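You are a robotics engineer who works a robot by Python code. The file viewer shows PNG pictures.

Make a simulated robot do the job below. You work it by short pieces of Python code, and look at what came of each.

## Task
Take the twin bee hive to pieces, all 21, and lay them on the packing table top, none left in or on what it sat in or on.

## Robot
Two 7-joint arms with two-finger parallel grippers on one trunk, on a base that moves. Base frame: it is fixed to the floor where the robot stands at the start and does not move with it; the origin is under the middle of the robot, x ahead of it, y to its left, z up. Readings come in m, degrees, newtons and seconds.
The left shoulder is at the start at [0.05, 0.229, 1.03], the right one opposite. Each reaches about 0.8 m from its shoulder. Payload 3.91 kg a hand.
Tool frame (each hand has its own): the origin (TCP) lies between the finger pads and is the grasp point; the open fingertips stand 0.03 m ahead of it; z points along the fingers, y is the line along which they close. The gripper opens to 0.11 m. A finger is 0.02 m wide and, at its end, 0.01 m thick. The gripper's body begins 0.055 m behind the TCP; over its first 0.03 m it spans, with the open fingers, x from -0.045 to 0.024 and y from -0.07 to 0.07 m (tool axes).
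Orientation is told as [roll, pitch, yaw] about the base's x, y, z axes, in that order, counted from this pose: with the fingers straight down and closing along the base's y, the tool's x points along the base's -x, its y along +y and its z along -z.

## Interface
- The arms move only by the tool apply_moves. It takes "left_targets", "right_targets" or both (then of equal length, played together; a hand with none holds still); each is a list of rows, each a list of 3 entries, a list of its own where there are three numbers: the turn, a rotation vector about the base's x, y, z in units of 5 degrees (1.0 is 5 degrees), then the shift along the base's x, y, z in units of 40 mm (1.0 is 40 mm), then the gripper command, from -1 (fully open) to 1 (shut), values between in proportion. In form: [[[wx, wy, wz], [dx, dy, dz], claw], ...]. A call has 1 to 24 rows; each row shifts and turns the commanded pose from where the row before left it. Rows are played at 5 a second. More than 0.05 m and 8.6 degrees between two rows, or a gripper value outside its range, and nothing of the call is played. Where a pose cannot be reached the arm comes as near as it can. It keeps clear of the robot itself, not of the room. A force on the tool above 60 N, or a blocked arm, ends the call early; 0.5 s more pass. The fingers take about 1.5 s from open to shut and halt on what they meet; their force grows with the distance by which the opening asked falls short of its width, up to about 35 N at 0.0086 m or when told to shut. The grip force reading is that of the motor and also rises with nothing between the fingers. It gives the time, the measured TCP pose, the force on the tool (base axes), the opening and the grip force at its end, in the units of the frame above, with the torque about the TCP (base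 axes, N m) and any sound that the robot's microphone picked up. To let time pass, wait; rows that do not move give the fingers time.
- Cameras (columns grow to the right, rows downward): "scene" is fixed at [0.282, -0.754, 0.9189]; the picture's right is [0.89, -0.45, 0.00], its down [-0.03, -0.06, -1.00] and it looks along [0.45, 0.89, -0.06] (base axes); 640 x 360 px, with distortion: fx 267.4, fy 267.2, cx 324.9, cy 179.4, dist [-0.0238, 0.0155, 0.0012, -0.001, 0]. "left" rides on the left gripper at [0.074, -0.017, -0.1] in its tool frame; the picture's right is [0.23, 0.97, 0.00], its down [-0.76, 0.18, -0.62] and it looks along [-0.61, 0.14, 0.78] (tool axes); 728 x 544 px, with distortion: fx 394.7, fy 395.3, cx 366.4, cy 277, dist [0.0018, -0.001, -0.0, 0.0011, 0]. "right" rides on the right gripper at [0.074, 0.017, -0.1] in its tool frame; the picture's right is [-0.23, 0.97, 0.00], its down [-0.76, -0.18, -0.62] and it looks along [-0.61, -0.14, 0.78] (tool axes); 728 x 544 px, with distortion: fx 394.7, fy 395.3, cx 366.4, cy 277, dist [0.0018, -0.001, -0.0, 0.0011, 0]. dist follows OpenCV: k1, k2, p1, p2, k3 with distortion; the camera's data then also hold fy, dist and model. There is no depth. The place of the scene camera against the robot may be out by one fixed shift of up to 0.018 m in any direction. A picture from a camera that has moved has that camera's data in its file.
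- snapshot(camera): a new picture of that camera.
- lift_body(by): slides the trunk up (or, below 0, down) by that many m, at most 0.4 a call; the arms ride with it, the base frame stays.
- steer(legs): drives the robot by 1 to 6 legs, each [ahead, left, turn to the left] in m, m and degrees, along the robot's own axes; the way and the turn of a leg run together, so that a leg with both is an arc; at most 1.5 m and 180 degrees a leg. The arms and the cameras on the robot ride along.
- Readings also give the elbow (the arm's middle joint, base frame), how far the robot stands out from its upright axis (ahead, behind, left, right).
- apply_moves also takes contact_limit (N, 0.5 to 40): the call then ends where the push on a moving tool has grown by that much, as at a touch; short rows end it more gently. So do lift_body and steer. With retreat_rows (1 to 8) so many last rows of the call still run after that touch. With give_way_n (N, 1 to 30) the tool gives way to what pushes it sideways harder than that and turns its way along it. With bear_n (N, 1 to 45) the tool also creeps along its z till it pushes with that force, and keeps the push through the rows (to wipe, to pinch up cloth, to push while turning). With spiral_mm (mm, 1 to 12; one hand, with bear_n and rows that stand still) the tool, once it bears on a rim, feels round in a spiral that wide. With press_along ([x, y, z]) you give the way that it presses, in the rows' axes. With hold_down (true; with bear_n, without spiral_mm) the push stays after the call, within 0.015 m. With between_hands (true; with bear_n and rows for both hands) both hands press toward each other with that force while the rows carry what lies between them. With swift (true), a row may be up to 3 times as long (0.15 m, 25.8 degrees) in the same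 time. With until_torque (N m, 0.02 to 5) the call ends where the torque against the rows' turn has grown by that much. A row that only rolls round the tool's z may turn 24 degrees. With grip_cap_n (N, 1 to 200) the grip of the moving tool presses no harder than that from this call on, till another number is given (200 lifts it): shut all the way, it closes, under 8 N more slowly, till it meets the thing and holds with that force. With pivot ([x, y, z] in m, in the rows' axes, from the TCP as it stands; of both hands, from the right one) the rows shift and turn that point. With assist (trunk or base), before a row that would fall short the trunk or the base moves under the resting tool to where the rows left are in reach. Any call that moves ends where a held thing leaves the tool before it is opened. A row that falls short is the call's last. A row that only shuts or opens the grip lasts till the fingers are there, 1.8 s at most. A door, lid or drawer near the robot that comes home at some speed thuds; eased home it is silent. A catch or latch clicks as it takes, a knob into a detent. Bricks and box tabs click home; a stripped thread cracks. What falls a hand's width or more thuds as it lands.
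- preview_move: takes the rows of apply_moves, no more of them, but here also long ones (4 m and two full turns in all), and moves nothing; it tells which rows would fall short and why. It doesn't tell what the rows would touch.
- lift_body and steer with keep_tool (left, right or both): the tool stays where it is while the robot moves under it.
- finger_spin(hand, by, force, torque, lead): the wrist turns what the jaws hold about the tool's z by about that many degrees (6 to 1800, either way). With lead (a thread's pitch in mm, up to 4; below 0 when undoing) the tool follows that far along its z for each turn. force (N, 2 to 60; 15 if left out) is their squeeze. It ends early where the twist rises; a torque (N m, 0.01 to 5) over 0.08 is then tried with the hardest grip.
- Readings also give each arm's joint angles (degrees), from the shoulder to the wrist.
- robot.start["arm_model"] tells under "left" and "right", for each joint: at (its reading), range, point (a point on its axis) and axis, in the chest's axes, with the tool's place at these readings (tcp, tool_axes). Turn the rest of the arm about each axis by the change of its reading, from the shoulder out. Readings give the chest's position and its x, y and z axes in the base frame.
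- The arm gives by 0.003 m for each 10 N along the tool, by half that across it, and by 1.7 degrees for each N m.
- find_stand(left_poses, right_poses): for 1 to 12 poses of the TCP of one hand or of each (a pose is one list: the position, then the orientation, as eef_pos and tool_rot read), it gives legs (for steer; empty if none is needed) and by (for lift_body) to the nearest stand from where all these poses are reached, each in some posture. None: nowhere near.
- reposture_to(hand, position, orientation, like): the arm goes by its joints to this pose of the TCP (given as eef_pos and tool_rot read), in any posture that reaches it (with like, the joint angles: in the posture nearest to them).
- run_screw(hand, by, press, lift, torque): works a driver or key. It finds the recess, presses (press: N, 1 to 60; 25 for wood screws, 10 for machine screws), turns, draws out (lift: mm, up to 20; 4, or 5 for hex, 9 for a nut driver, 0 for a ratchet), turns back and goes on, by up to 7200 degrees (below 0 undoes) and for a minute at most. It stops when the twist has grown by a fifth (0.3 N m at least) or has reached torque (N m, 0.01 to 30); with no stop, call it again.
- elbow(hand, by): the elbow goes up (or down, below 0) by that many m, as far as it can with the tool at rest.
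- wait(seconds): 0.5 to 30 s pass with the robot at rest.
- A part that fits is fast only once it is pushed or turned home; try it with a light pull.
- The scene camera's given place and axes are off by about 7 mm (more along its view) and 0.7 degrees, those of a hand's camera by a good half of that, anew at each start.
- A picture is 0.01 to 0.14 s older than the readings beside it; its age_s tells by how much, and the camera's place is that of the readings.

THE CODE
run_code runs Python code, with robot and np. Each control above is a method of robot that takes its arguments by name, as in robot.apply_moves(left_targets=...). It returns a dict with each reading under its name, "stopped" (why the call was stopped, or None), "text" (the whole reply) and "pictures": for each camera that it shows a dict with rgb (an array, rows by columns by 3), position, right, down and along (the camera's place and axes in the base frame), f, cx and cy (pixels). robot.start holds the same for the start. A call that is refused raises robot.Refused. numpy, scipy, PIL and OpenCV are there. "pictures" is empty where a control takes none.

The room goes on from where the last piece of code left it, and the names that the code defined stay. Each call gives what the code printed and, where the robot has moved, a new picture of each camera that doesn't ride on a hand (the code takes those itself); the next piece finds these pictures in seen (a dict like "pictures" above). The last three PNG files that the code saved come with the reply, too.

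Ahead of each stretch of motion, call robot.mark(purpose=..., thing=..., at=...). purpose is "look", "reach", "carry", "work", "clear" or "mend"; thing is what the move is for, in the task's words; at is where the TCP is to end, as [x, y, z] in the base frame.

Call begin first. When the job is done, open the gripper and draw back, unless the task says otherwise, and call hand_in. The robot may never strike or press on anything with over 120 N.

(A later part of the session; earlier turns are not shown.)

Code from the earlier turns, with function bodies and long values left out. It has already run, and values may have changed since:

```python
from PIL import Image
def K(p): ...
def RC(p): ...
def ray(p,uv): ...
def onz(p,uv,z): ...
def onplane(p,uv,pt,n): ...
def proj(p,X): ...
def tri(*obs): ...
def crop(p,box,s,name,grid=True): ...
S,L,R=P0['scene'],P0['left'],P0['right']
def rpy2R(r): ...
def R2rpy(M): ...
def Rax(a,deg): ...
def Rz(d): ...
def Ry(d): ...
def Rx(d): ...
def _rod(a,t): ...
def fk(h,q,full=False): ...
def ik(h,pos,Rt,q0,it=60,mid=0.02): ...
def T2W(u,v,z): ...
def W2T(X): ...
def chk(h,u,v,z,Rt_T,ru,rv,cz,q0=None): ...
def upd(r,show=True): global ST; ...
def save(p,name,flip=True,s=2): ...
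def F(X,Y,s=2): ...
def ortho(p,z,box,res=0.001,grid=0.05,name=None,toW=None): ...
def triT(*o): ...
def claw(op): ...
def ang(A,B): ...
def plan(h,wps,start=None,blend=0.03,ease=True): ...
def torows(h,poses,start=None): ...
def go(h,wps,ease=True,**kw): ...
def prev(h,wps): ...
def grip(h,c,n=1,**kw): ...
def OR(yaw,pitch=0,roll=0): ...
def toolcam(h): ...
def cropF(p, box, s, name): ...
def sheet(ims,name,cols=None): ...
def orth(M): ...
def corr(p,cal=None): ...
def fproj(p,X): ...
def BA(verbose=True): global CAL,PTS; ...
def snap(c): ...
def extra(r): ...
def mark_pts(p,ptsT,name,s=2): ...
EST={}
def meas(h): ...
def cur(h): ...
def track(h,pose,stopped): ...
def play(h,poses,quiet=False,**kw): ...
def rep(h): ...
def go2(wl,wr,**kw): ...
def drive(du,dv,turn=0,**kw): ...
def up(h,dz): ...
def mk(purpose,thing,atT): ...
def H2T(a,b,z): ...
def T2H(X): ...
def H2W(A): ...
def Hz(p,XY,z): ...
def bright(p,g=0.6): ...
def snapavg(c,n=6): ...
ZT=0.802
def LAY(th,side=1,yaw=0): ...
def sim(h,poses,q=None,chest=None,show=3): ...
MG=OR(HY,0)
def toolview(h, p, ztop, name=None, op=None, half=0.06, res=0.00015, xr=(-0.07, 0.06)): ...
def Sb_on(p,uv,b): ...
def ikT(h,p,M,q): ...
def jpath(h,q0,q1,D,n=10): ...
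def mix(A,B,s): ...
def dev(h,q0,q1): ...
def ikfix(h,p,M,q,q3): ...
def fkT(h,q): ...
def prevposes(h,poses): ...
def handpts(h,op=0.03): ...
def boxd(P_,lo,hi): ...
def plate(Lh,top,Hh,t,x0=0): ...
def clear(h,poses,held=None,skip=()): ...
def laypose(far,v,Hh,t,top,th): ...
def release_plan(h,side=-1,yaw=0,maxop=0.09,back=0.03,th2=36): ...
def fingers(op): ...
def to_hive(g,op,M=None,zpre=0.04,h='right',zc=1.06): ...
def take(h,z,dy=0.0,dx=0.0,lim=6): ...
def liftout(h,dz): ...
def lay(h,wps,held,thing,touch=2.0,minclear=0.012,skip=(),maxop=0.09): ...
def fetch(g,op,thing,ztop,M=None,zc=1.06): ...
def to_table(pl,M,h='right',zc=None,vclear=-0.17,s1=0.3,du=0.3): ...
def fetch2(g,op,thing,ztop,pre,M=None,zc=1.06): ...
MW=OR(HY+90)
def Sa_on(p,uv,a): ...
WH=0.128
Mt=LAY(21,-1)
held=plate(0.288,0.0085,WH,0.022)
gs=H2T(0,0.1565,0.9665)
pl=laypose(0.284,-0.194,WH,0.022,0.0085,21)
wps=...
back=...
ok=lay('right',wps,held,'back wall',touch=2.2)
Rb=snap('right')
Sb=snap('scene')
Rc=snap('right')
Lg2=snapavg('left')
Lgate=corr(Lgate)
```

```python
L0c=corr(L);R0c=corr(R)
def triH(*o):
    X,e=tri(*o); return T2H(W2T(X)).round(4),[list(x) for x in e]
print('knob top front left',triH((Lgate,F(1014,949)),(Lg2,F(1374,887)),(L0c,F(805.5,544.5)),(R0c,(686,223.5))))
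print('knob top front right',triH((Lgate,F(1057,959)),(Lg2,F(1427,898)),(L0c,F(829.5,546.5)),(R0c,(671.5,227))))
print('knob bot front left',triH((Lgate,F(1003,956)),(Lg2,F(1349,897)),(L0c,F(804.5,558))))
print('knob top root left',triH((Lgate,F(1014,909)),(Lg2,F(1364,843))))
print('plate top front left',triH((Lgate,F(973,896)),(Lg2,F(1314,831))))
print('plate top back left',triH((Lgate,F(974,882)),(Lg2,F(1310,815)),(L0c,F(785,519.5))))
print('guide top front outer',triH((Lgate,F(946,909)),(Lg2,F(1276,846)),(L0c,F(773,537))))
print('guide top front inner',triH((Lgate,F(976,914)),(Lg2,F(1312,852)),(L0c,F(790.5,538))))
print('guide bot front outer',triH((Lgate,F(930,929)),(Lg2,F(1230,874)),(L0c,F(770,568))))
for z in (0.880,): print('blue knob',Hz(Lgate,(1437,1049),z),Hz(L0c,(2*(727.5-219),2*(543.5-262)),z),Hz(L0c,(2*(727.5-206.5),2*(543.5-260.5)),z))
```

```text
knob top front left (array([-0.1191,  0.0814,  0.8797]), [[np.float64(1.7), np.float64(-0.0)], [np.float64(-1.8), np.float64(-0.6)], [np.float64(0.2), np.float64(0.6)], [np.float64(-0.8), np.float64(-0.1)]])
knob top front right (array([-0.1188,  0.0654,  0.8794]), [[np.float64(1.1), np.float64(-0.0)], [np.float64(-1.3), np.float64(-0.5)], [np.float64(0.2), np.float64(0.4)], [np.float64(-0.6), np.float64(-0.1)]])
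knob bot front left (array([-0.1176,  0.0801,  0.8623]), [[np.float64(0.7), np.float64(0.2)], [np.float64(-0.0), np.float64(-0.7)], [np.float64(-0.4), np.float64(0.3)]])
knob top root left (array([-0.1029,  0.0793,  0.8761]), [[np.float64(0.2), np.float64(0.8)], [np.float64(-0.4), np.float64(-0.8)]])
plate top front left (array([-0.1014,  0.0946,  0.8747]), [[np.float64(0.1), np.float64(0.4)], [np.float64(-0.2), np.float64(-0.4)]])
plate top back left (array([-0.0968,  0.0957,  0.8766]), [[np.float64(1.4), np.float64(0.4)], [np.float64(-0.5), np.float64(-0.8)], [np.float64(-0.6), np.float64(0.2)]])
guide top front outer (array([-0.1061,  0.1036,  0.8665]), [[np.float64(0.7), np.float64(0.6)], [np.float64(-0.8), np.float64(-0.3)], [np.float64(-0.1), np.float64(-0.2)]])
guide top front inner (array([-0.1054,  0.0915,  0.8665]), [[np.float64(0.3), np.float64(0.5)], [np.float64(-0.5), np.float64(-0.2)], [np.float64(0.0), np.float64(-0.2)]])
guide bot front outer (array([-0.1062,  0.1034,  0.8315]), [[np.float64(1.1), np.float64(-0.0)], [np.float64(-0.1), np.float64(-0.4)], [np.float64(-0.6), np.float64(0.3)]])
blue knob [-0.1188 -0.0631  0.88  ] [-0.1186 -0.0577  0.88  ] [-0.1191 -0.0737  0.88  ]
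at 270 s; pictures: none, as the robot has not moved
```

```python
def qsim(h,wps,q,chest):
    p,M=fk(h,q); ps=plan(h,wps,start=(p+np.array(chest),M,1)); em=0; Q=[]
    for p,M,c in ps:
        q1,e1,e2=ik(h,p-np.array(chest),M,q,it=12,mid=0.004); em=max(em,e1+e2*0.003); Q.append(np.r_[q1,np.abs(q1-q).max()]); q=q1
    Q=np.array(Q); return q,'err %.3f dq %d q3min %d q4 %d..%d q5 %d..%d q6 %d..%d q7 %d..%d'%(em,Q[:,7].max(),Q[:,2].min(),Q[:,3].min(),Q[:,3].max(),Q[:,4].min(),Q[:,4].max(),Q[:,5].min(),Q[:,5].max(),Q[:,6].min(),Q[:,6].max())
def lay_wps(pl,Mt,M0,w1): return [(w1,mix(M0,Mt,0.35),1),(pl+[0.005,0,0.13],mix(M0,Mt,0.88),1),(pl+[-0.002,0,0.05],Mt,1,0.035),(pl+[0,0,0.006],Mt,1,0.02)]
def back_wps(pl,M1,w2,pre): 
    A=LAY(32,-1); return [(pl+[-0.02,0,0.002],LAY(30,-1),1),(pl+[-0.015,0.01,0.05],A,1),((pl[0]+0.02,max(pl[1]+0.14,-0.2),0.99),mix(A,M1,0.15),1),(w2,mix(A,M1,0.7),1),(pre,M1,1)]
qtop=ik('right',H2T(0.02,0.1565,1.145)-np.array([-0.27,0.201,1.148]),MG,[110,-10,-85,65,108,-100,85])[0]; print(qtop.round())
Mt=LAY(21,-1)
for ch in [(-0.36,0.0,1.148),(-0.38,0.05,1.148),(-0.38,0.1,1.148),(-0.40,0.03,1.148)]:
    print(ch)
    p4=laypose(0.30,-0.408,WH,0.012,0.005,21); p5=laypose(0.148,-0.42,WH,0.012,0.005,21); p6=laypose(0.145,-0.185,WH,0.022,0.0085,21)
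    q,s=qsim('right',lay_wps(p4,Mt,MG,(0.2,-0.17,1.15)),qtop,ch);print(' SW->4R',s)
    g=H2T(-0.02,-0.1555,0.9665)
    q,s=qsim('right',back_wps(p4,MG,(0.19,-0.1,1.06),g+[0,0,0.08])+[(g,MG,1),(g+[0,0,0.178],MG,1)],q,ch);print(' ->SWR',s)
    q,s=qsim('right',lay_wps(p5,Mt,MG,(0.14,-0.18,1.15)),q,ch);print(' SW->5R',s)
    g=H2T(-0.086,0,0.9695)
    q,s=qsim('right',back_wps(p5,MW,(0.1,-0.05,1.06),g+[0,0,0.08])+[(g,MW,1),(g+[0,0,0.178],MW,1)],q,ch);print(' ->FW',s)
    q,s=qsim('right',lay_wps(p6,Mt,MW,(0.1,-0.18,1.15)),q,ch);print(' FW->5L',s)
```

```text
[ 111.  -21.  -90.   23.  105. -104.   50.]
(-0.36, 0.0, 1.148)
 SW->4R err 0.000 dq 17 q3min -119 q4 30..116 q5 -33..104 q6 -103..-30 q7 -1..50
 ->SWR err 0.000 dq 17 q3min -122 q4 39..117 q5 -27..97 q6 -106..-28 q7 -1..55
 SW->5R err 0.000 dq 22 q3min -145 q4 45..141 q5 -53..97 q6 -106..-23 q7 -10..48
 ->FW err 0.031 dq 19 q3min -141 q4 30..142 q5 -48..116 q6 -98..-27 q7 -31..34
 FW->5L err 0.049 dq 22 q3min -142 q4 39..142 q5 -20..116 q6 -98..-76 q7 -27..37
(-0.38, 0.05, 1.148)
 SW->4R err 0.000 dq 21 q3min -115 q4 29..107 q5 -41..104 q6 -103..-20 q7 -10..50
 ->SWR err 0.000 dq 22 q3min -123 q4 38..111 q5 -33..100 q6 -105..-18 q7 -7..49
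 SW->5R err 0.000 dq 44 q3min -145 q4 44..133 q5 -60..99 q6 -105..-13 q7 -23..48
 ->FW err 0.005 dq 22 q3min -140 q4 23..142 q5 -54..105 q6 -105..-18 q7 -39..43
 FW->5L err 0.033 dq 24 q3min -124 q4 35..142 q5 -29..105 q6 -102..-70 q7 -34..24
(-0.38, 0.1, 1.148)
 SW->4R err 0.000 dq 33 q3min -113 q4 29..103 q5 -58..104 q6 -103..-10 q7 -21..53
 ->SWR err 0.000 dq 30 q3min -136 q4 46..109 q5 -47..108 q6 -102..-8 q7 -11..46
 SW->5R err 0.017 dq 64 q3min -145 q4 51..127 q5 -81..107 q6 -101..-1 q7 -49..69
 ->FW err 0.000 dq 25 q3min -141 q4 41..139 q5 -76..82 q6 -113..-9 q7 -37..64
 FW->5L err 0.027 dq 25 q3min -101 q4 47..142 q5 -34..85 q6 -113..-56 q7 -38..20
(-0.4, 0.03, 1.148)
 SW->4R err 0.000 dq 19 q3min -115 q4 28..104 q5 -34..104 q6 -103..-22 q7 -6..50
 ->SWR err 0.002 dq 19 q3min -122 q4 7..106 q5 -27..96 q6 -107..-20 q7 -4..43
 SW->5R err 0.000 dq 24 q3min -145 q4 28..131 q5 -53..96 q6 -105..-20 q7 -14..45
 ->FW err 0.032 dq 23 q3min -141 q4 24..139 q5 -47..105 q6 -101..-22 q7 -39..39
 FW->5L err 0.013 dq 19 q3min -122 q4 34..142 q5 -24..105 q6 -99..-75 q7 -34..23
at 270 s; pictures: none, as the robot has not moved
```

```python
def scen(ch):
    print(ch)
    qt=ik('right',H2T(0.02,0.1565,1.145)-np.array([-0.27,0.201,ch[2]]),MG,[110,-10,-85,65,108,-100,85])[0]
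    p4=laypose(0.30,-0.408,WH,0.012,0.005,21); p5=laypose(0.148,-0.40,WH,0.012,0.005,21); p6=laypose(0.145,-0.18,WH,0.022,0.0085,21)
    q,s=qsim('right',lay_wps(p4,Mt,MG,(0.2,-0.17,1.15)),qt,ch);print(' SW->4R',s)
    g=H2T(0.0,-0.1555,0.9665)
    q,s=qsim('right',back_wps(p4,MG,(0.19,-0.1,1.06),g+[0,0,0.08])+[(g,MG,1),(g+[0,0,0.178],MG,1)],q,ch);print(' ->SWR',s)
    q,s=qsim('right',lay_wps(p5,Mt,MG,(0.14,-0.18,1.15)),q,ch);print(' SW->5R',s)
    g=H2T(-0.086,0,0.9695)
    q,s=qsim('right',back_wps(p5,MW,(0.1,-0.05,1.06),g+[0,0,0.08])+[(g,MW,1),(g+[0,0,0.178],MW,1)],q,ch);print(' ->FW',s)
    w=[((0.13,-0.19,1.15),mix(MW,Mt,0.2),1),((0.10,-0.2,1.0),mix(MW,Mt,0.6),1),(p6+[0.005,0,0.06],Mt,1,0.035),(p6+[0,0,0.006],Mt,1,0.02)]
    q,s=qsim('right',w,q,ch);print(' FW->5L',s)
for ch in [(-0.39,0.05,1.23),(-0.41,0.07,1.23),(-0.41,0.07,1.27),(-0.40,0.06,1.19)]: scen(ch)
```

```text
(-0.39, 0.05, 1.23)
 SW->4R err 0.000 dq 22 q3min -114 q4 39..103 q5 -61..97 q6 -97..-22 q7 6..61
 ->SWR err 0.000 dq 20 q3min -119 q4 32..103 q5 -56..91 q6 -100..-18 q7 10..56
 SW->5R err 0.000 dq 23 q3min -137 q4 41..129 q5 -62..90 q6 -99..-31 q7 7..63
 ->FW err 0.000 dq 17 q3min -136 q4 30..134 q5 -61..100 q6 -97..-30 q7 -36..61
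 FW->5L err 0.000 dq 19 q3min -113 q4 38..130 q5 -37..99 q6 -97..-62 q7 -36..28
(-0.41, 0.07, 1.23)
 SW->4R err 0.000 dq 25 q3min -112 q4 39..97 q5 -76..97 q6 -97..-13 q7 1..66
 ->SWR err 0.000 dq 25 q3min -123 q4 13..98 q5 -66..94 q6 -99..-11 q7 10..57
 SW->5R err 0.000 dq 26 q3min -140 q4 30..124 q5 -64..94 q6 -98..-27 q7 4..69
 ->FW err 0.000 dq 20 q3min -138 q4 24..130 q5 -63..103 q6 -97..-26 q7 -42..66
 FW->5L err 0.000 dq 20 q3min -113 q4 34..126 q5 -36..103 q6 -96..-57 q7 -42..30
(-0.41, 0.07, 1.27)
 SW->4R err 0.000 dq 27 q3min -113 q4 42..96 q5 -90..95 q6 -94..-15 q7 8..83
 ->SWR err 0.000 dq 27 q3min -120 q4 17..94 q5 -86..91 q6 -96..-10 q7 14..78
 SW->5R err 0.000 dq 24 q3min -127 q4 35..122 q5 -66..90 q6 -95..-31 q7 13..72
 ->FW err 0.000 dq 17 q3min -126 q4 27..126 q5 -65..98 q6 -94..-30 q7 -40..70
 FW->5L err 0.000 dq 20 q3min -108 q4 38..120 q5 -41..98 q6 -93..-55 q7 -40..32
(-0.4, 0.06, 1.19)
 SW->4R err 0.000 dq 23 q3min -111 q4 32..102 q5 -54..98 q6 -101..-17 q7 -4..52
 ->SWR err 0.000 dq 21 q3min -121 q4 8..103 q5 -46..94 q6 -103..-15 q7 2..44
 SW->5R err 0.000 dq 25 q3min -145 q4 29..128 q5 -61..94 q6 -102..-23 q7 -4..60
 ->FW err 0.003 dq 24 q3min -142 q4 21..135 q5 -59..100 q6 -101..-22 q7 -42..56
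 FW->5L err 0.000 dq 20 q3min -112 q4 32..133 q5 -33..101 q6 -100..-62 q7 -40..24
at 270 s; pictures: none, as the robot has not moved
```

```python
gs=H2T(0.02,0.1565,0.9715)
mk('reach','left side wall',gs)
r=upd(robot.lift_body(by=0.08)); EST.clear(); rep('right'); rep('left')
p0,M0=cur('right'); c=claw(0.028)
wps=[((0.18,-0.16,1.02),mix(M0,MG,0.35),claw(0.05)),((0.21,-0.03,1.07),mix(M0,MG,0.8),c),(gs+[0,-0.04,0.09],MG,c),(gs+[0,0,0.045],MG,c,0.03)]
clear('right',plan('right',wps)[:-3],fingers(0.05))
r=prev('right',wps+[(gs,MG),(gs+[0,0,0.178],MG)])
if 'every row' in r['text']:
    go('right',wps); Rb=snap('right');toolview('right',Rb,0.9615,'o.png',xr=(-0.09,0.07));save(Rb,'r.png',s=1.5)
```

```text
t 271.0 stopped: None
right T [ 0.1432 -0.1953  0.9407] rpy [-55.7  -0.   89.9] F [ 0.4  0.  -0.1] Tq [ 0.03 -0.   -0.02] open 0.0713 grip 0.1 q [  91   92 -130  124  -10  -33    7] elb [-0.22 -0.34  1.21] cz 1.2271
left T [0.0857 0.4503 1.1401] rpy [ 0.   0.3 -3.7] F [-0.3 -0.   0.4] Tq [-0.04  0.01 -0.02] open 0.0302 grip 0.1 q [ 125   64 -109  124  -70   92 -125] elb [-0.08  0.7   1.31] cz 1.2271
clear {'held-hive': (0.035, 9)} of 19
every row is in reach
right T [0.2648 0.2984 1.0156] rpy [-0.1  0.  -3.8] F [ 0.2 -0.4 -0.1] Tq [ 0.02 -0.02  0.  ] open 0.0281 grip 0.0 q [ 89 -15 -95  40  93 -86  58] elb [0.07 0.07 1.22] cz 1.2297
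at 276 s; pictures: scene, o.png, r.png
```

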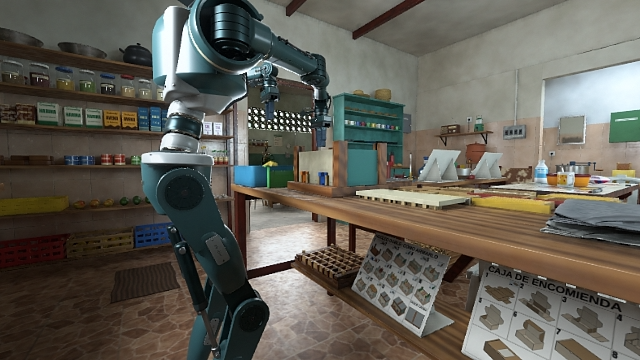

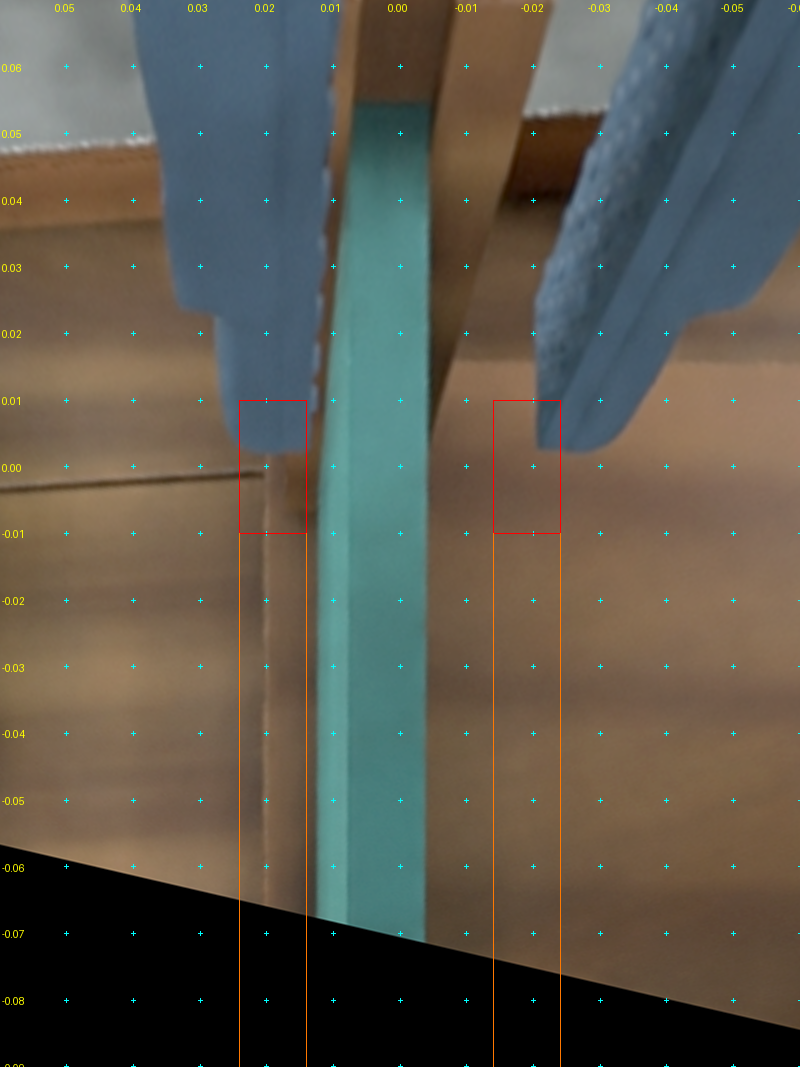

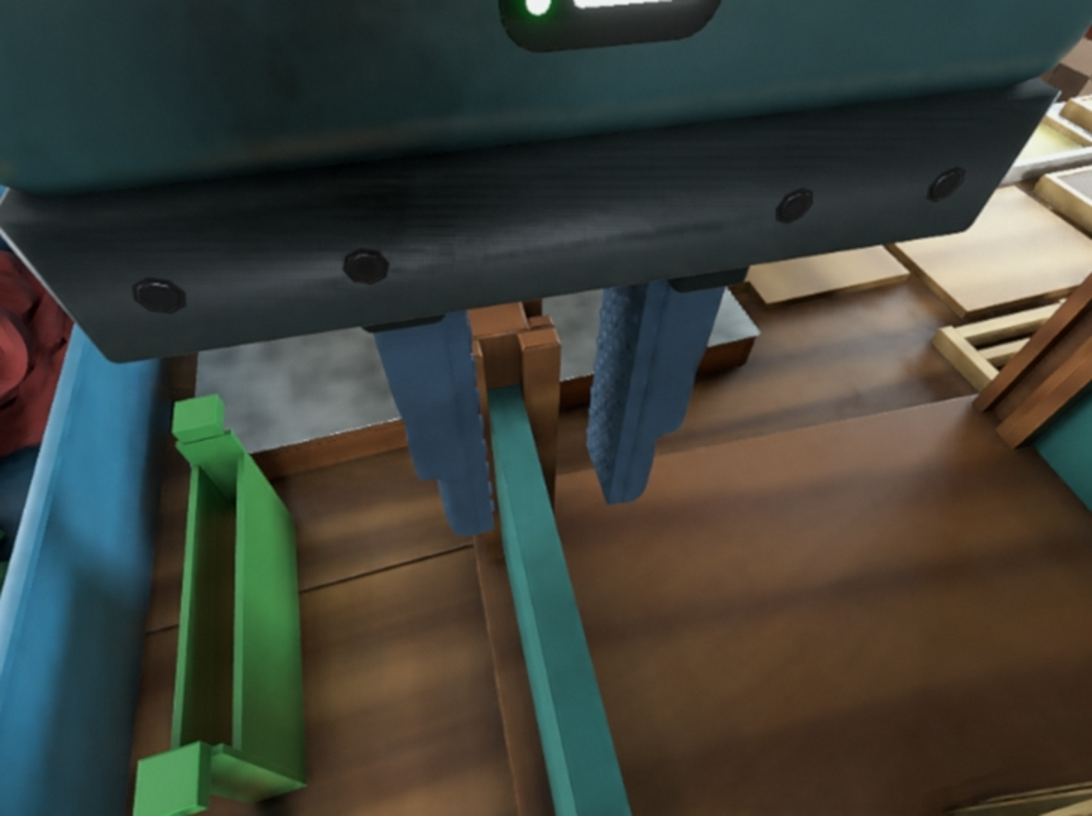

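```python
def pullwall(h='right'): return [(up(h,0.015),None,1,0.008),(up(h,0.15),None,1,0.02),(up(h,0.178),None,1,0.03)]
Mt=LAY(22,-1); pl=laypose(0.305,-0.409,WH,0.012,0.010,22); held=plate(0.153,0.010,WH,0.012,0.021)
if take('right',0.9715,0.0018):
    mk('carry','left side wall',pl)
    go('right',pullwall())
    Rb=snap('right')
    drive(-0.12,-0.15,0.4); rep('right'); rep('left')
    wps=lay_wps(pl,Mt,MG,(0.17,-0.15,1.15))
    clear('right',plan('right',wps),held)
    g=H2T(0.0,-0.1555,0.9715)
    prev('right',wps+[(pl-[0,0,0.004],Mt)]+back_wps(pl,MG,(0.19,-0.1,1.06),g+[0,0,0.08])+[(g,MG,1),(g+[0,0,0.178],MG,1)]+lay_wps(laypose(0.15,-0.42,WH,0.012,0.01,21),Mt,MG,(0.14,-0.18,1.15)))
    Lb=snap('left');save(Lb,'l.png');save(snap('right'),'r.png',s=1.5)
```

```text
right T [0.2651 0.3015 0.9719] rpy [-0.1 -0.1 -3.8] F [1.1 0.6 0. ] Tq [ 0.03 -0.   -0.01] open 0.0113 grip 35.1 q [ 84 -16 -96  37  90 -83  57] elb [0.07 0.08 1.2 ] cz 1.2297
right T [0.2651 0.3014 1.1491] rpy [-0.1 -0.1 -3.7] F [-0.1  0.2 -0.2] Tq [ 0.01 -0.03  0.02] open 0.0113 grip 34.6 q [103 -19 -90  31 100 -98  54] elb [0.06 0.09 1.29] cz 1.2274
t 284.1 stopped: None
robot [-0.388  0.051  1.226] [0.1976, -0.0111, 9.0]
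right T [0.1467 0.1539 1.1486] rpy [-0.1 -0.  -3.6] F [-0.7  0.3 -0.5] Tq [ 0.01 -0.01  0.  ] open 0.0113 grip 34.8 q [103 -19 -90  31 100 -98  54] elb [-0.06 -0.06  1.29] cz 1.226
left T [-0.033   0.3032  1.1404] rpy [ 0.   0.2 -3.6] F [-0.   0.4  0.5] Tq [ 0.    0.02 -0.02] open 0.0302 grip 0.1 q [ 125   64 -109  124  -70   93 -125] elb [-0.21  0.55  1.31] cz 1.226
clear {'hand-cloth': (0.034, 20), 'hand-table': (0.019, 20), 'held-hive': (0.019, 3), 'held-cloth': (0.019, 18), 'held-table': (0.006, 20)} of 21
every row is in reach
at 284 s; pictures: scene, l.png, r.png
```

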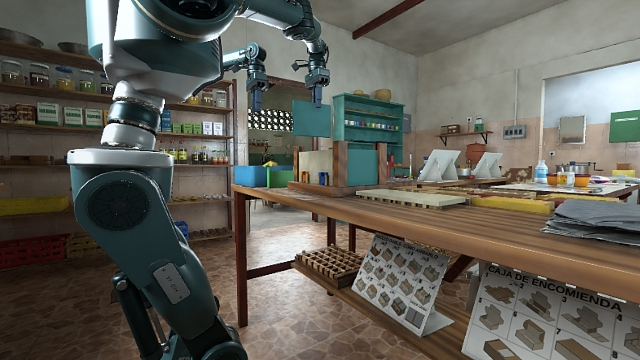

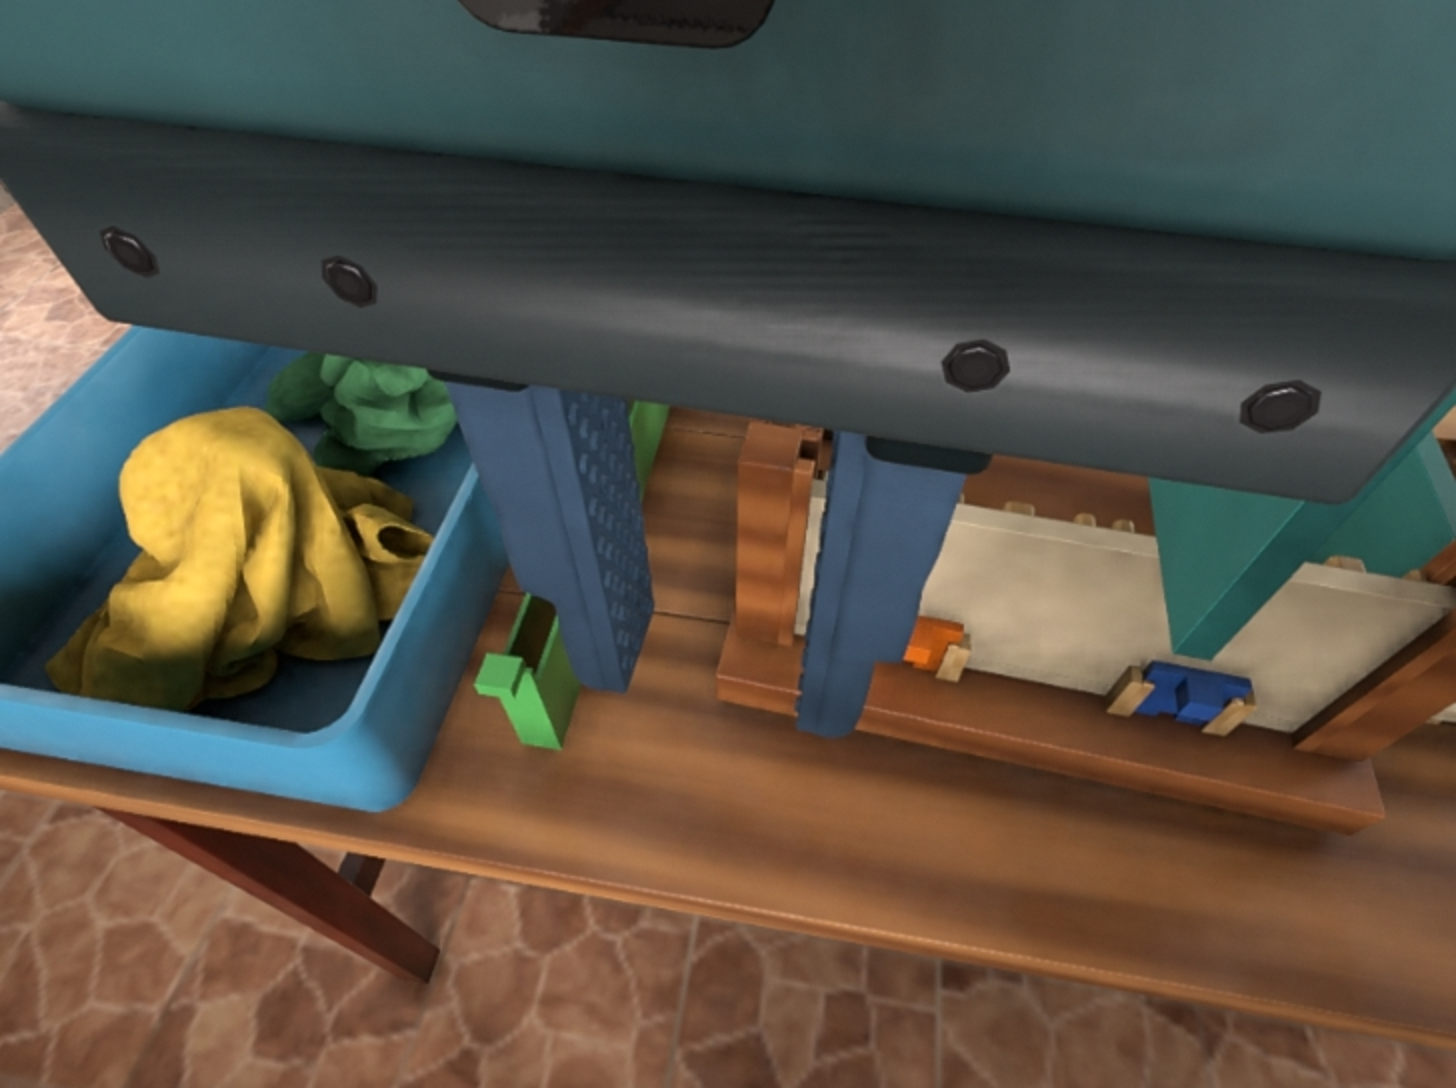

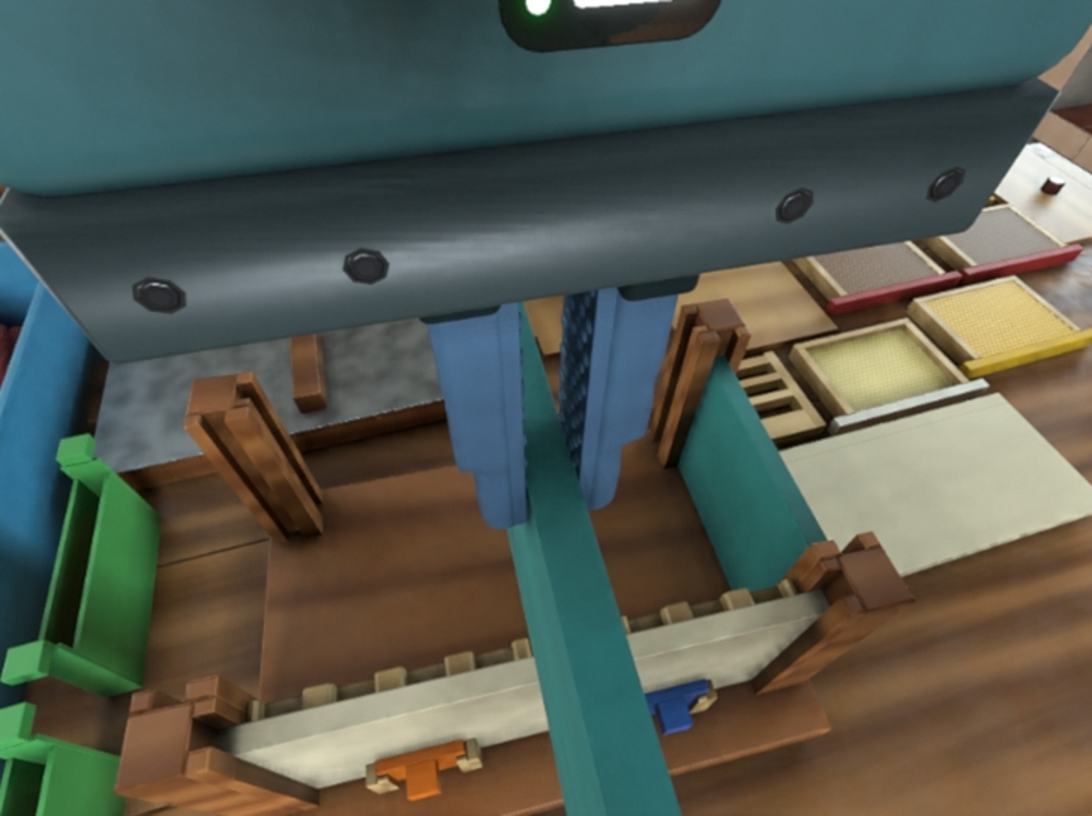

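```python
Rg=snap('right'); Lg3=Lb
print('LW far right top',W2T(onz(Rg,F(1000*4/3,393*4/3),0.824)).round(4),'near edge',[W2T(onz(Rg,F(x*4/3,y*4/3),0.824)).round(4) for x,y in [(905,576),(1090,522)]])
print('table edge',[W2T(onz(Lg3,F(*xy),ZT)).round(4) for xy in [(100,790),(500,872),(900,945),(1400,1038)]])
print('base front corners',[W2T(onz(Lg3,F(*xy),0.833)).round(4) for xy in [(716,678),(1383,814)]],W2T(onz(Rg,F(830*4/3,731*4/3),0.833)).round(4))
print('blue knob',Hz(Rg,(660*4/3,718*4/3),0.879),Hz(Rg,(693*4/3,722*4/3),0.879))
ok=lay('right',wps,held,'left side wall',touch=2.0)
if ok:
    op,w=release_plan('right',th2=31,back=0.032); go('right',w)
Rc=snap('right');Image.fromarray(np.rot90(Rc['rgb'],-1)).save('r.png');crop(snap('scene'),(340,130,640,260),4.5,'s.png')
```

```text
LW far right top [ 0.2841 -0.337   0.824 ] near edge [array([ 0.1594, -0.1354,  0.824 ]), array([ 0.1546, -0.3065,  0.824 ])]
table edge [array([0.003 , 0.6678, 0.802 ]), array([-0.0038,  0.4286,  0.802 ]), array([-0.0055,  0.2183,  0.802 ]), array([-0.0081, -0.0143,  0.802 ])]
base front corners [array([0.1111, 0.3312, 0.833 ]), array([ 0.088 , -0.0198,  0.833 ])] [ 0.0859 -0.0178  0.833 ]
blue knob [-0.1118 -0.0609  0.879 ] [-0.1178 -0.0784  0.879 ]
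clear {'hand-cloth': (0.034, 20), 'hand-table': (0.019, 20), 'held-hive': (0.019, 3), 'held-cloth': (0.019, 18), 'held-table': (0.006, 20)} of 21
every row is in reach
right T [ 0.178  -0.4096  0.8666] rpy [-67.7  -0.1  89.8] F [-0.2  0.4 -0.5] Tq [ 0.02  0.07 -0.03] open 0.0113 grip 35.1 q [ 53  64 -95  76 -58 -22  58] elb [-0.22 -0.45  1.13] cz 1.2258
STOPPED stopped in row 4 (right hand): the force on the tool changed by as much as was asked; the 
right T [ 0.1769 -0.4083  0.8558] rpy [-68.2   0.   89.7] F [ 0.1 -0.5  0.3] Tq [-0.05 -0.15 -0.07] open 0.0113 grip 35.0 q [ 52  63 -94  74 -61 -23  60] elb [-0.22 -0.45  1.13] cz 1.2258
right T [ 0.1768 -0.4087  0.8553] rpy [-68.1  -0.2  90.1] F [ 0.5  0.4 -1. ] Tq [-0.04  0.03 -0.01] open 0.0669 grip 0.3 q [ 52  63 -94  74 -62 -23  62] elb [-0.22 -0.45  1.13] cz 1.2258
right T [ 0.1536 -0.4073  0.8587] rpy [-58.9   0.   90. ] F [0.4 0.1 0.9] Tq [0.   0.01 0.  ] open 0.0669 grip 0.1 q [  61   68 -103   82  -37  -18   40] elb [-0.23 -0.46  1.16] cz 1.2258
at 293 s; pictures: scene, r.png, s.png
```

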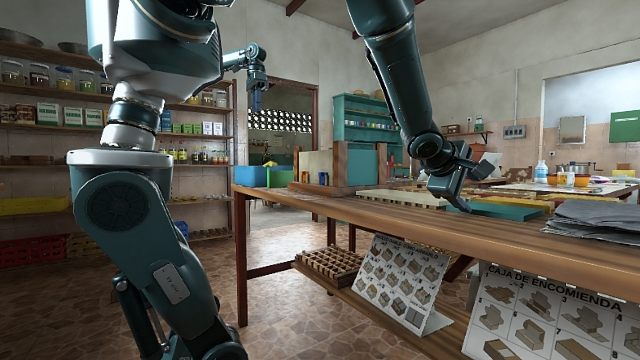

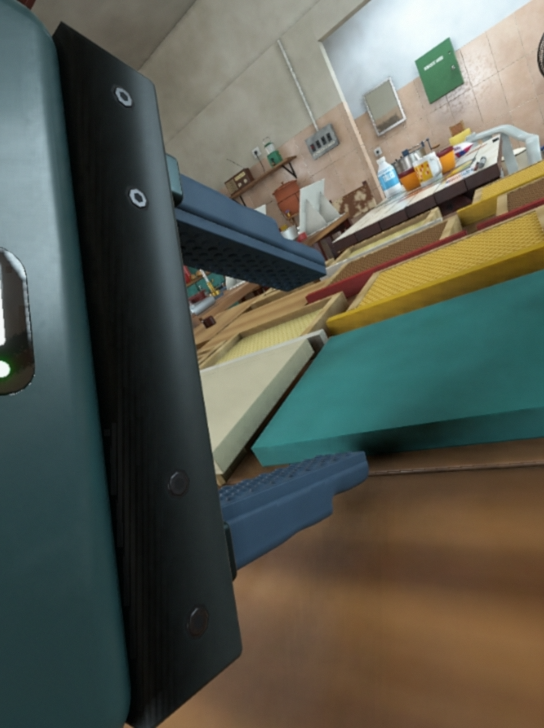

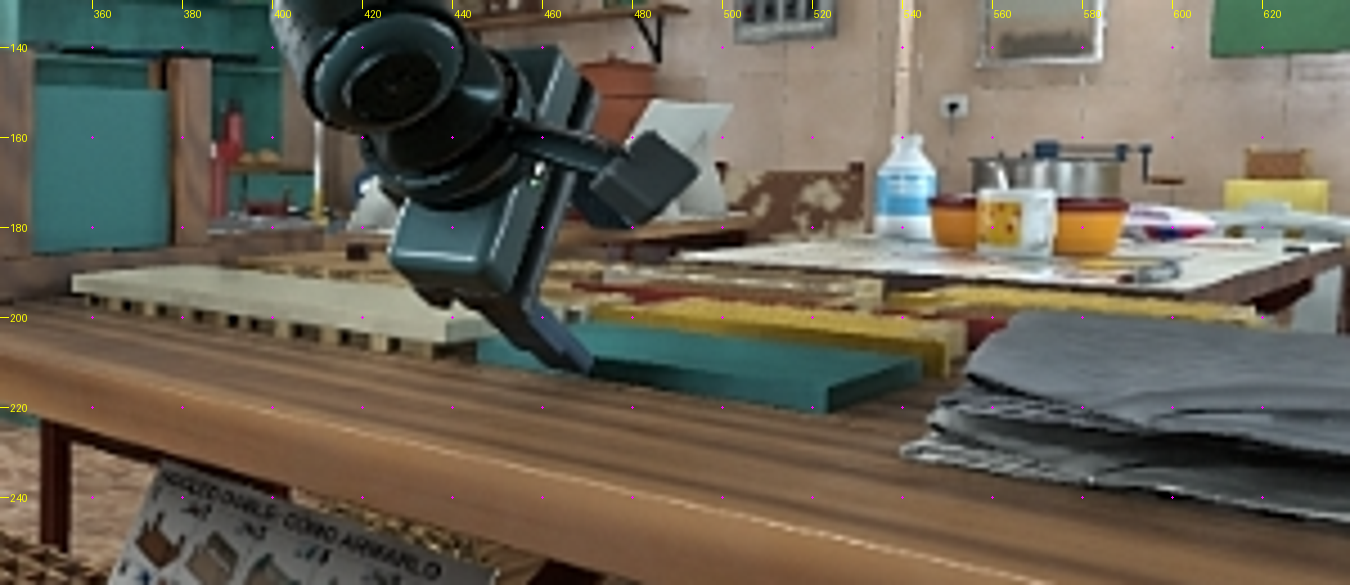

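```python
g=H2T(0.008,-0.1555,0.9715); c=claw(0.028); p0,M0=cur('right'); A=LAY(32,-1)
wps=[(p0+[0,0.012,0.05],A,claw(0.055),0.035),((0.19,-0.24,0.99),mix(A,MG,0.15),claw(0.04)),((0.2,-0.11,1.06),mix(A,MG,0.7),c),(g+[0,-0.015,0.09],MG,c),(g+[0,0,0.045],MG,c,0.03)]
clear('right',plan('right',wps)[:-3],fingers(0.05))
Mt=LAY(21,-1); pl=laypose(0.16,-0.42,WH,0.012,0.01,21); gf=H2T(-0.086,0,0.9695)
r=prev('right',wps+[(g,MG),(g+[0,0,0.178],MG)]+lay_wps(pl,Mt,MG,(0.14,-0.18,1.15))+[(pl-[0,0,0.004],Mt)]+back_wps(pl,MW,(0.1,-0.05,1.06),gf+[0,0,0.08])+[(gf,MW,1),(gf+[0,0,0.178],MW,1)])
if 'every row' in r['text']:
    mk('reach','right side wall',g)
    go('right',wps); Rb=snap('right');toolview('right',Rb,0.9615,'o.png',xr=(-0.09,0.08));save(Rb,'r.png',s=1.5)
```

```text
clear {'hand-table': (0.037, 0), 'held-hive': (0.041, 16), 'held-table': (0.023, 0)} of 18
every row is in reach
right T [ 0.2324 -0.011   1.0172] rpy [ 0.1 -0.2 -3.9] F [0.1 0.6 0.2] Tq [ 0.02  0.01 -0.02] open 0.0283 grip 0.1 q [ 90   0 -96  34  95 -86  37] elb [-0.03 -0.16  1.23] cz 1.2289
at 298 s; pictures: scene, o.png, r.png
```

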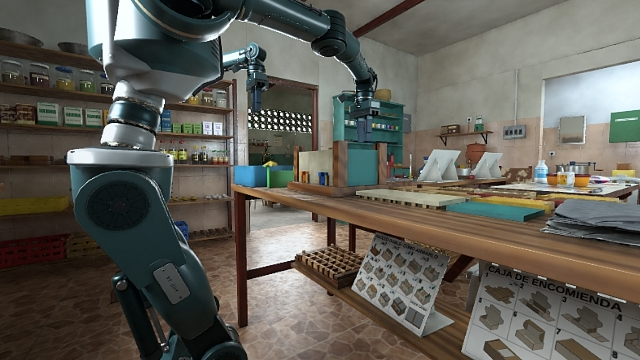

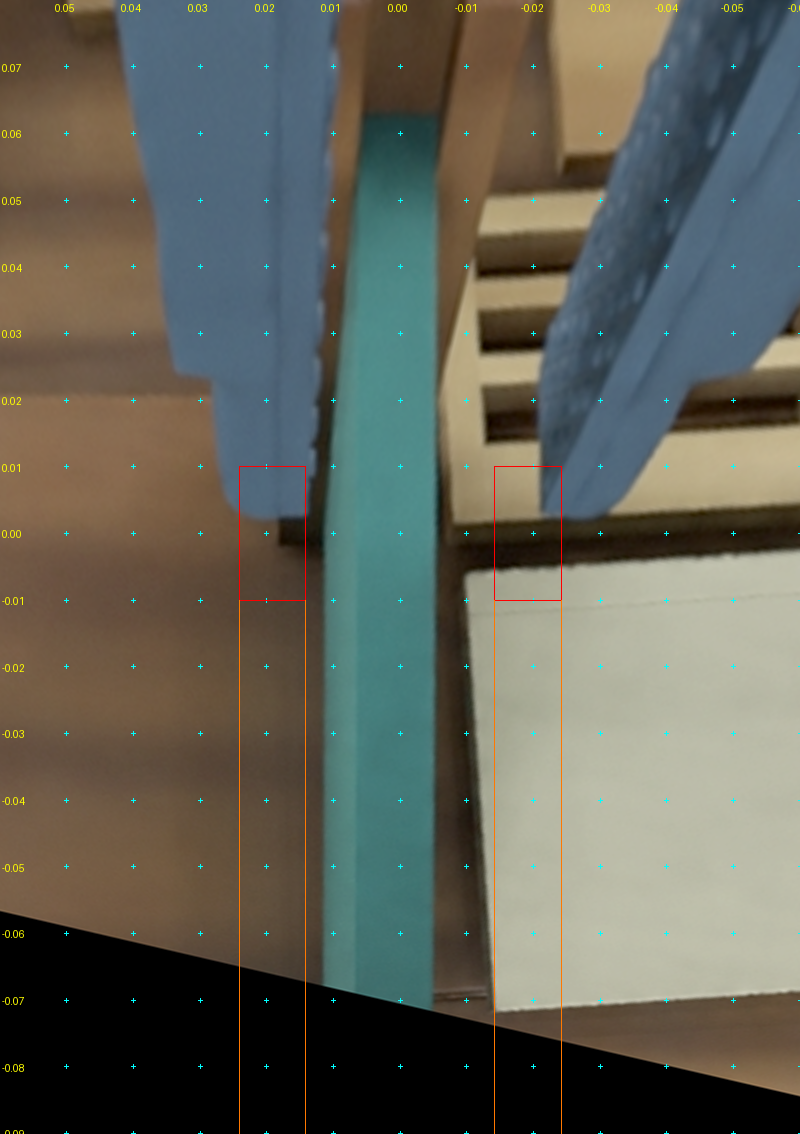

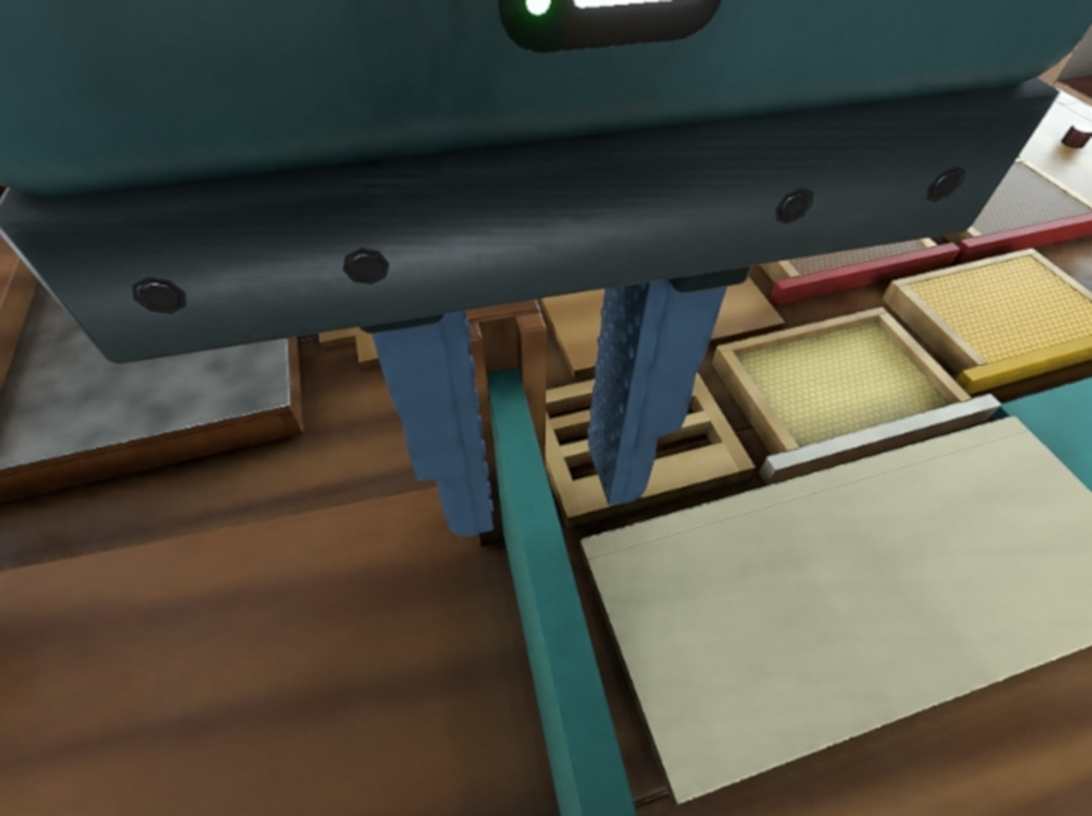

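```python
held=plate(0.153,0.010,WH,0.012,0.012)
if take('right',0.9715,0.0004):
    mk('carry','right side wall',pl)
    go('right',pullwall())
    wps=lay_wps(pl,Mt,MG,(0.17,-0.17,1.155))
    ok=lay('right',wps,held,'right side wall',touch=2.0)
    if ok:
        op,w=release_plan('right',th2=31,back=0.032); go('right',w)
Rc=snap('right');Image.fromarray(np.rot90(Rc['rgb'],-1)).save('r.png');crop(snap('scene'),(300,130,640,280),4,'s.png')
```

```text
right T [ 0.2329 -0.0115  0.9717] rpy [ 0.1 -0.3 -3.9] F [0.4 0.  0.3] Tq [-0.   -0.03 -0.03] open 0.0112 grip 34.9 q [ 85  -1 -96  31  92 -82  36] elb [-0.03 -0.15  1.2 ] cz 1.2289
right T [ 0.2313 -0.0103  1.1509] rpy [ 0.1 -0.3 -3.9] F [-0.2 -0.1 -1.7] Tq [-0.01 -0.02 -0.02] open 0.0112 grip 34.9 q [ 102   -4  -91   24   96 -100   32] elb [-0.04 -0.13  1.29] cz 1.2264
clear {'hand-table': (0.046, 18), 'held-hive': (0.023, 0), 'held-cloth': (0.017, 16), 'held-table': (0.006, 18)} of 19
every row is in reach
right T [ 0.0337 -0.4219  0.8624] rpy [-68.7  -0.1  90. ] F [ 0.9 -1.  -0.2] Tq [-0.01  0.09  0.01] open 0.0112 grip 34.3 q [  80   78 -143   98  -66  -45   69] elb [-0.27 -0.48  1.2 ] cz 1.2254
STOPPED stopped in row 4 (right hand): the force on the tool changed by as much as was asked; the 
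right T [ 0.0339 -0.4208  0.8547] rpy [-68.9   0.   90. ] F [ 0.2  0.1 -1. ] Tq [0.03 0.   0.  ] open 0.0112 grip 34.9 q [  74   78 -137   97  -66  -46   69] elb [-0.27 -0.48  1.19] cz 1.2249
right T [ 0.0339 -0.4211  0.8546] rpy [-68.9   0.   90. ] F [ 0.7 -0.1 -0.8] Tq [ 0.01  0.01 -0.02] open 0.0645 grip 0.2 q [  74   78 -137   97  -67  -46   69] elb [-0.27 -0.48  1.19] cz 1.2249
right T [ 0.0099 -0.4205  0.8588] rpy [-59.    0.1  89.9] F [-0.3 -0.9 -0.4] Tq [-0.01  0.01 -0.02] open 0.0644 grip 0.0 q [  79   86 -136  104  -58  -31   56] elb [-0.31 -0.49  1.2 ] cz 1.2249
at 312 s; pictures: scene, r.png, s.png
```

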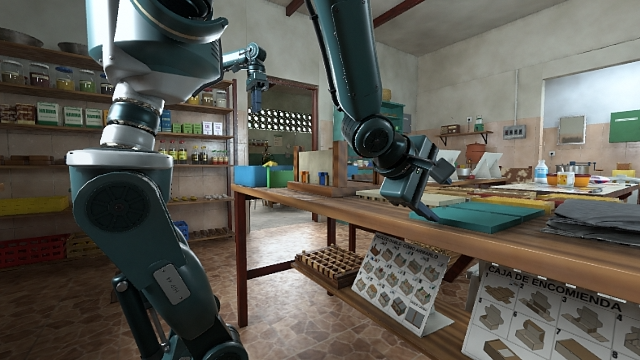

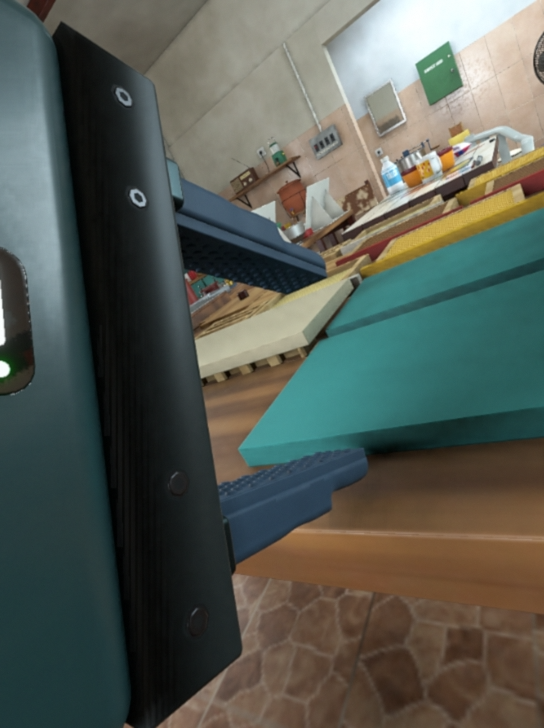

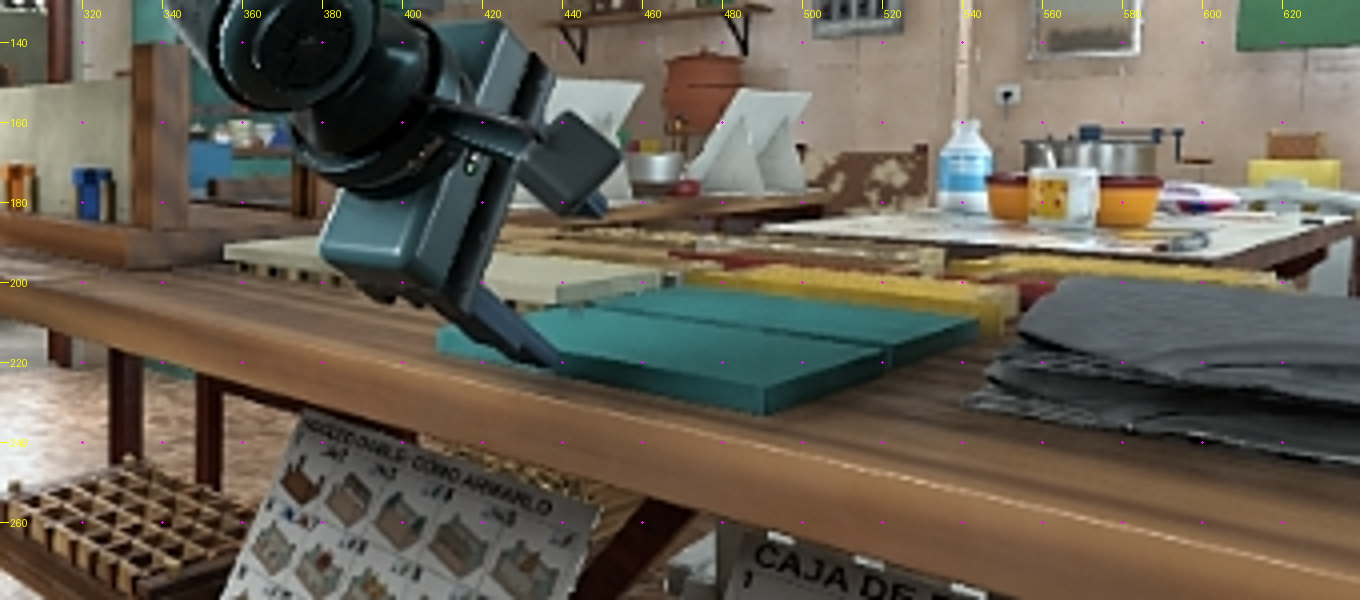

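```python
pS=snap('scene'); pL=snap('left'); pR=snap('right')
save(pS,'s.png',flip=False); save(pL,'l.png'); save(pR,'r.png')
rep('right'); rep('left')
```

```text
right T [ 0.0099 -0.4205  0.8588] rpy [-59.    0.1  89.9] F [-0.3 -0.9 -0.4] Tq [-0.01  0.01 -0.02] open 0.0644 grip 0.0 q [  79   86 -136  104  -58  -31   56] elb [-0.31 -0.49  1.2 ] cz 1.2249
left T [-0.0332  0.3033  1.1399] rpy [ 0.   0.2 -3.6] F [ 0.5 -0.8 -0.2] Tq [ 0.02 -0.01 -0.05] open 0.0302 grip 0.1 q [ 125   64 -109  124  -70   93 -125] elb [-0.21  0.55  1.31] cz 1.2249
at 312 s; pictures: s.png, l.png, r.png
```

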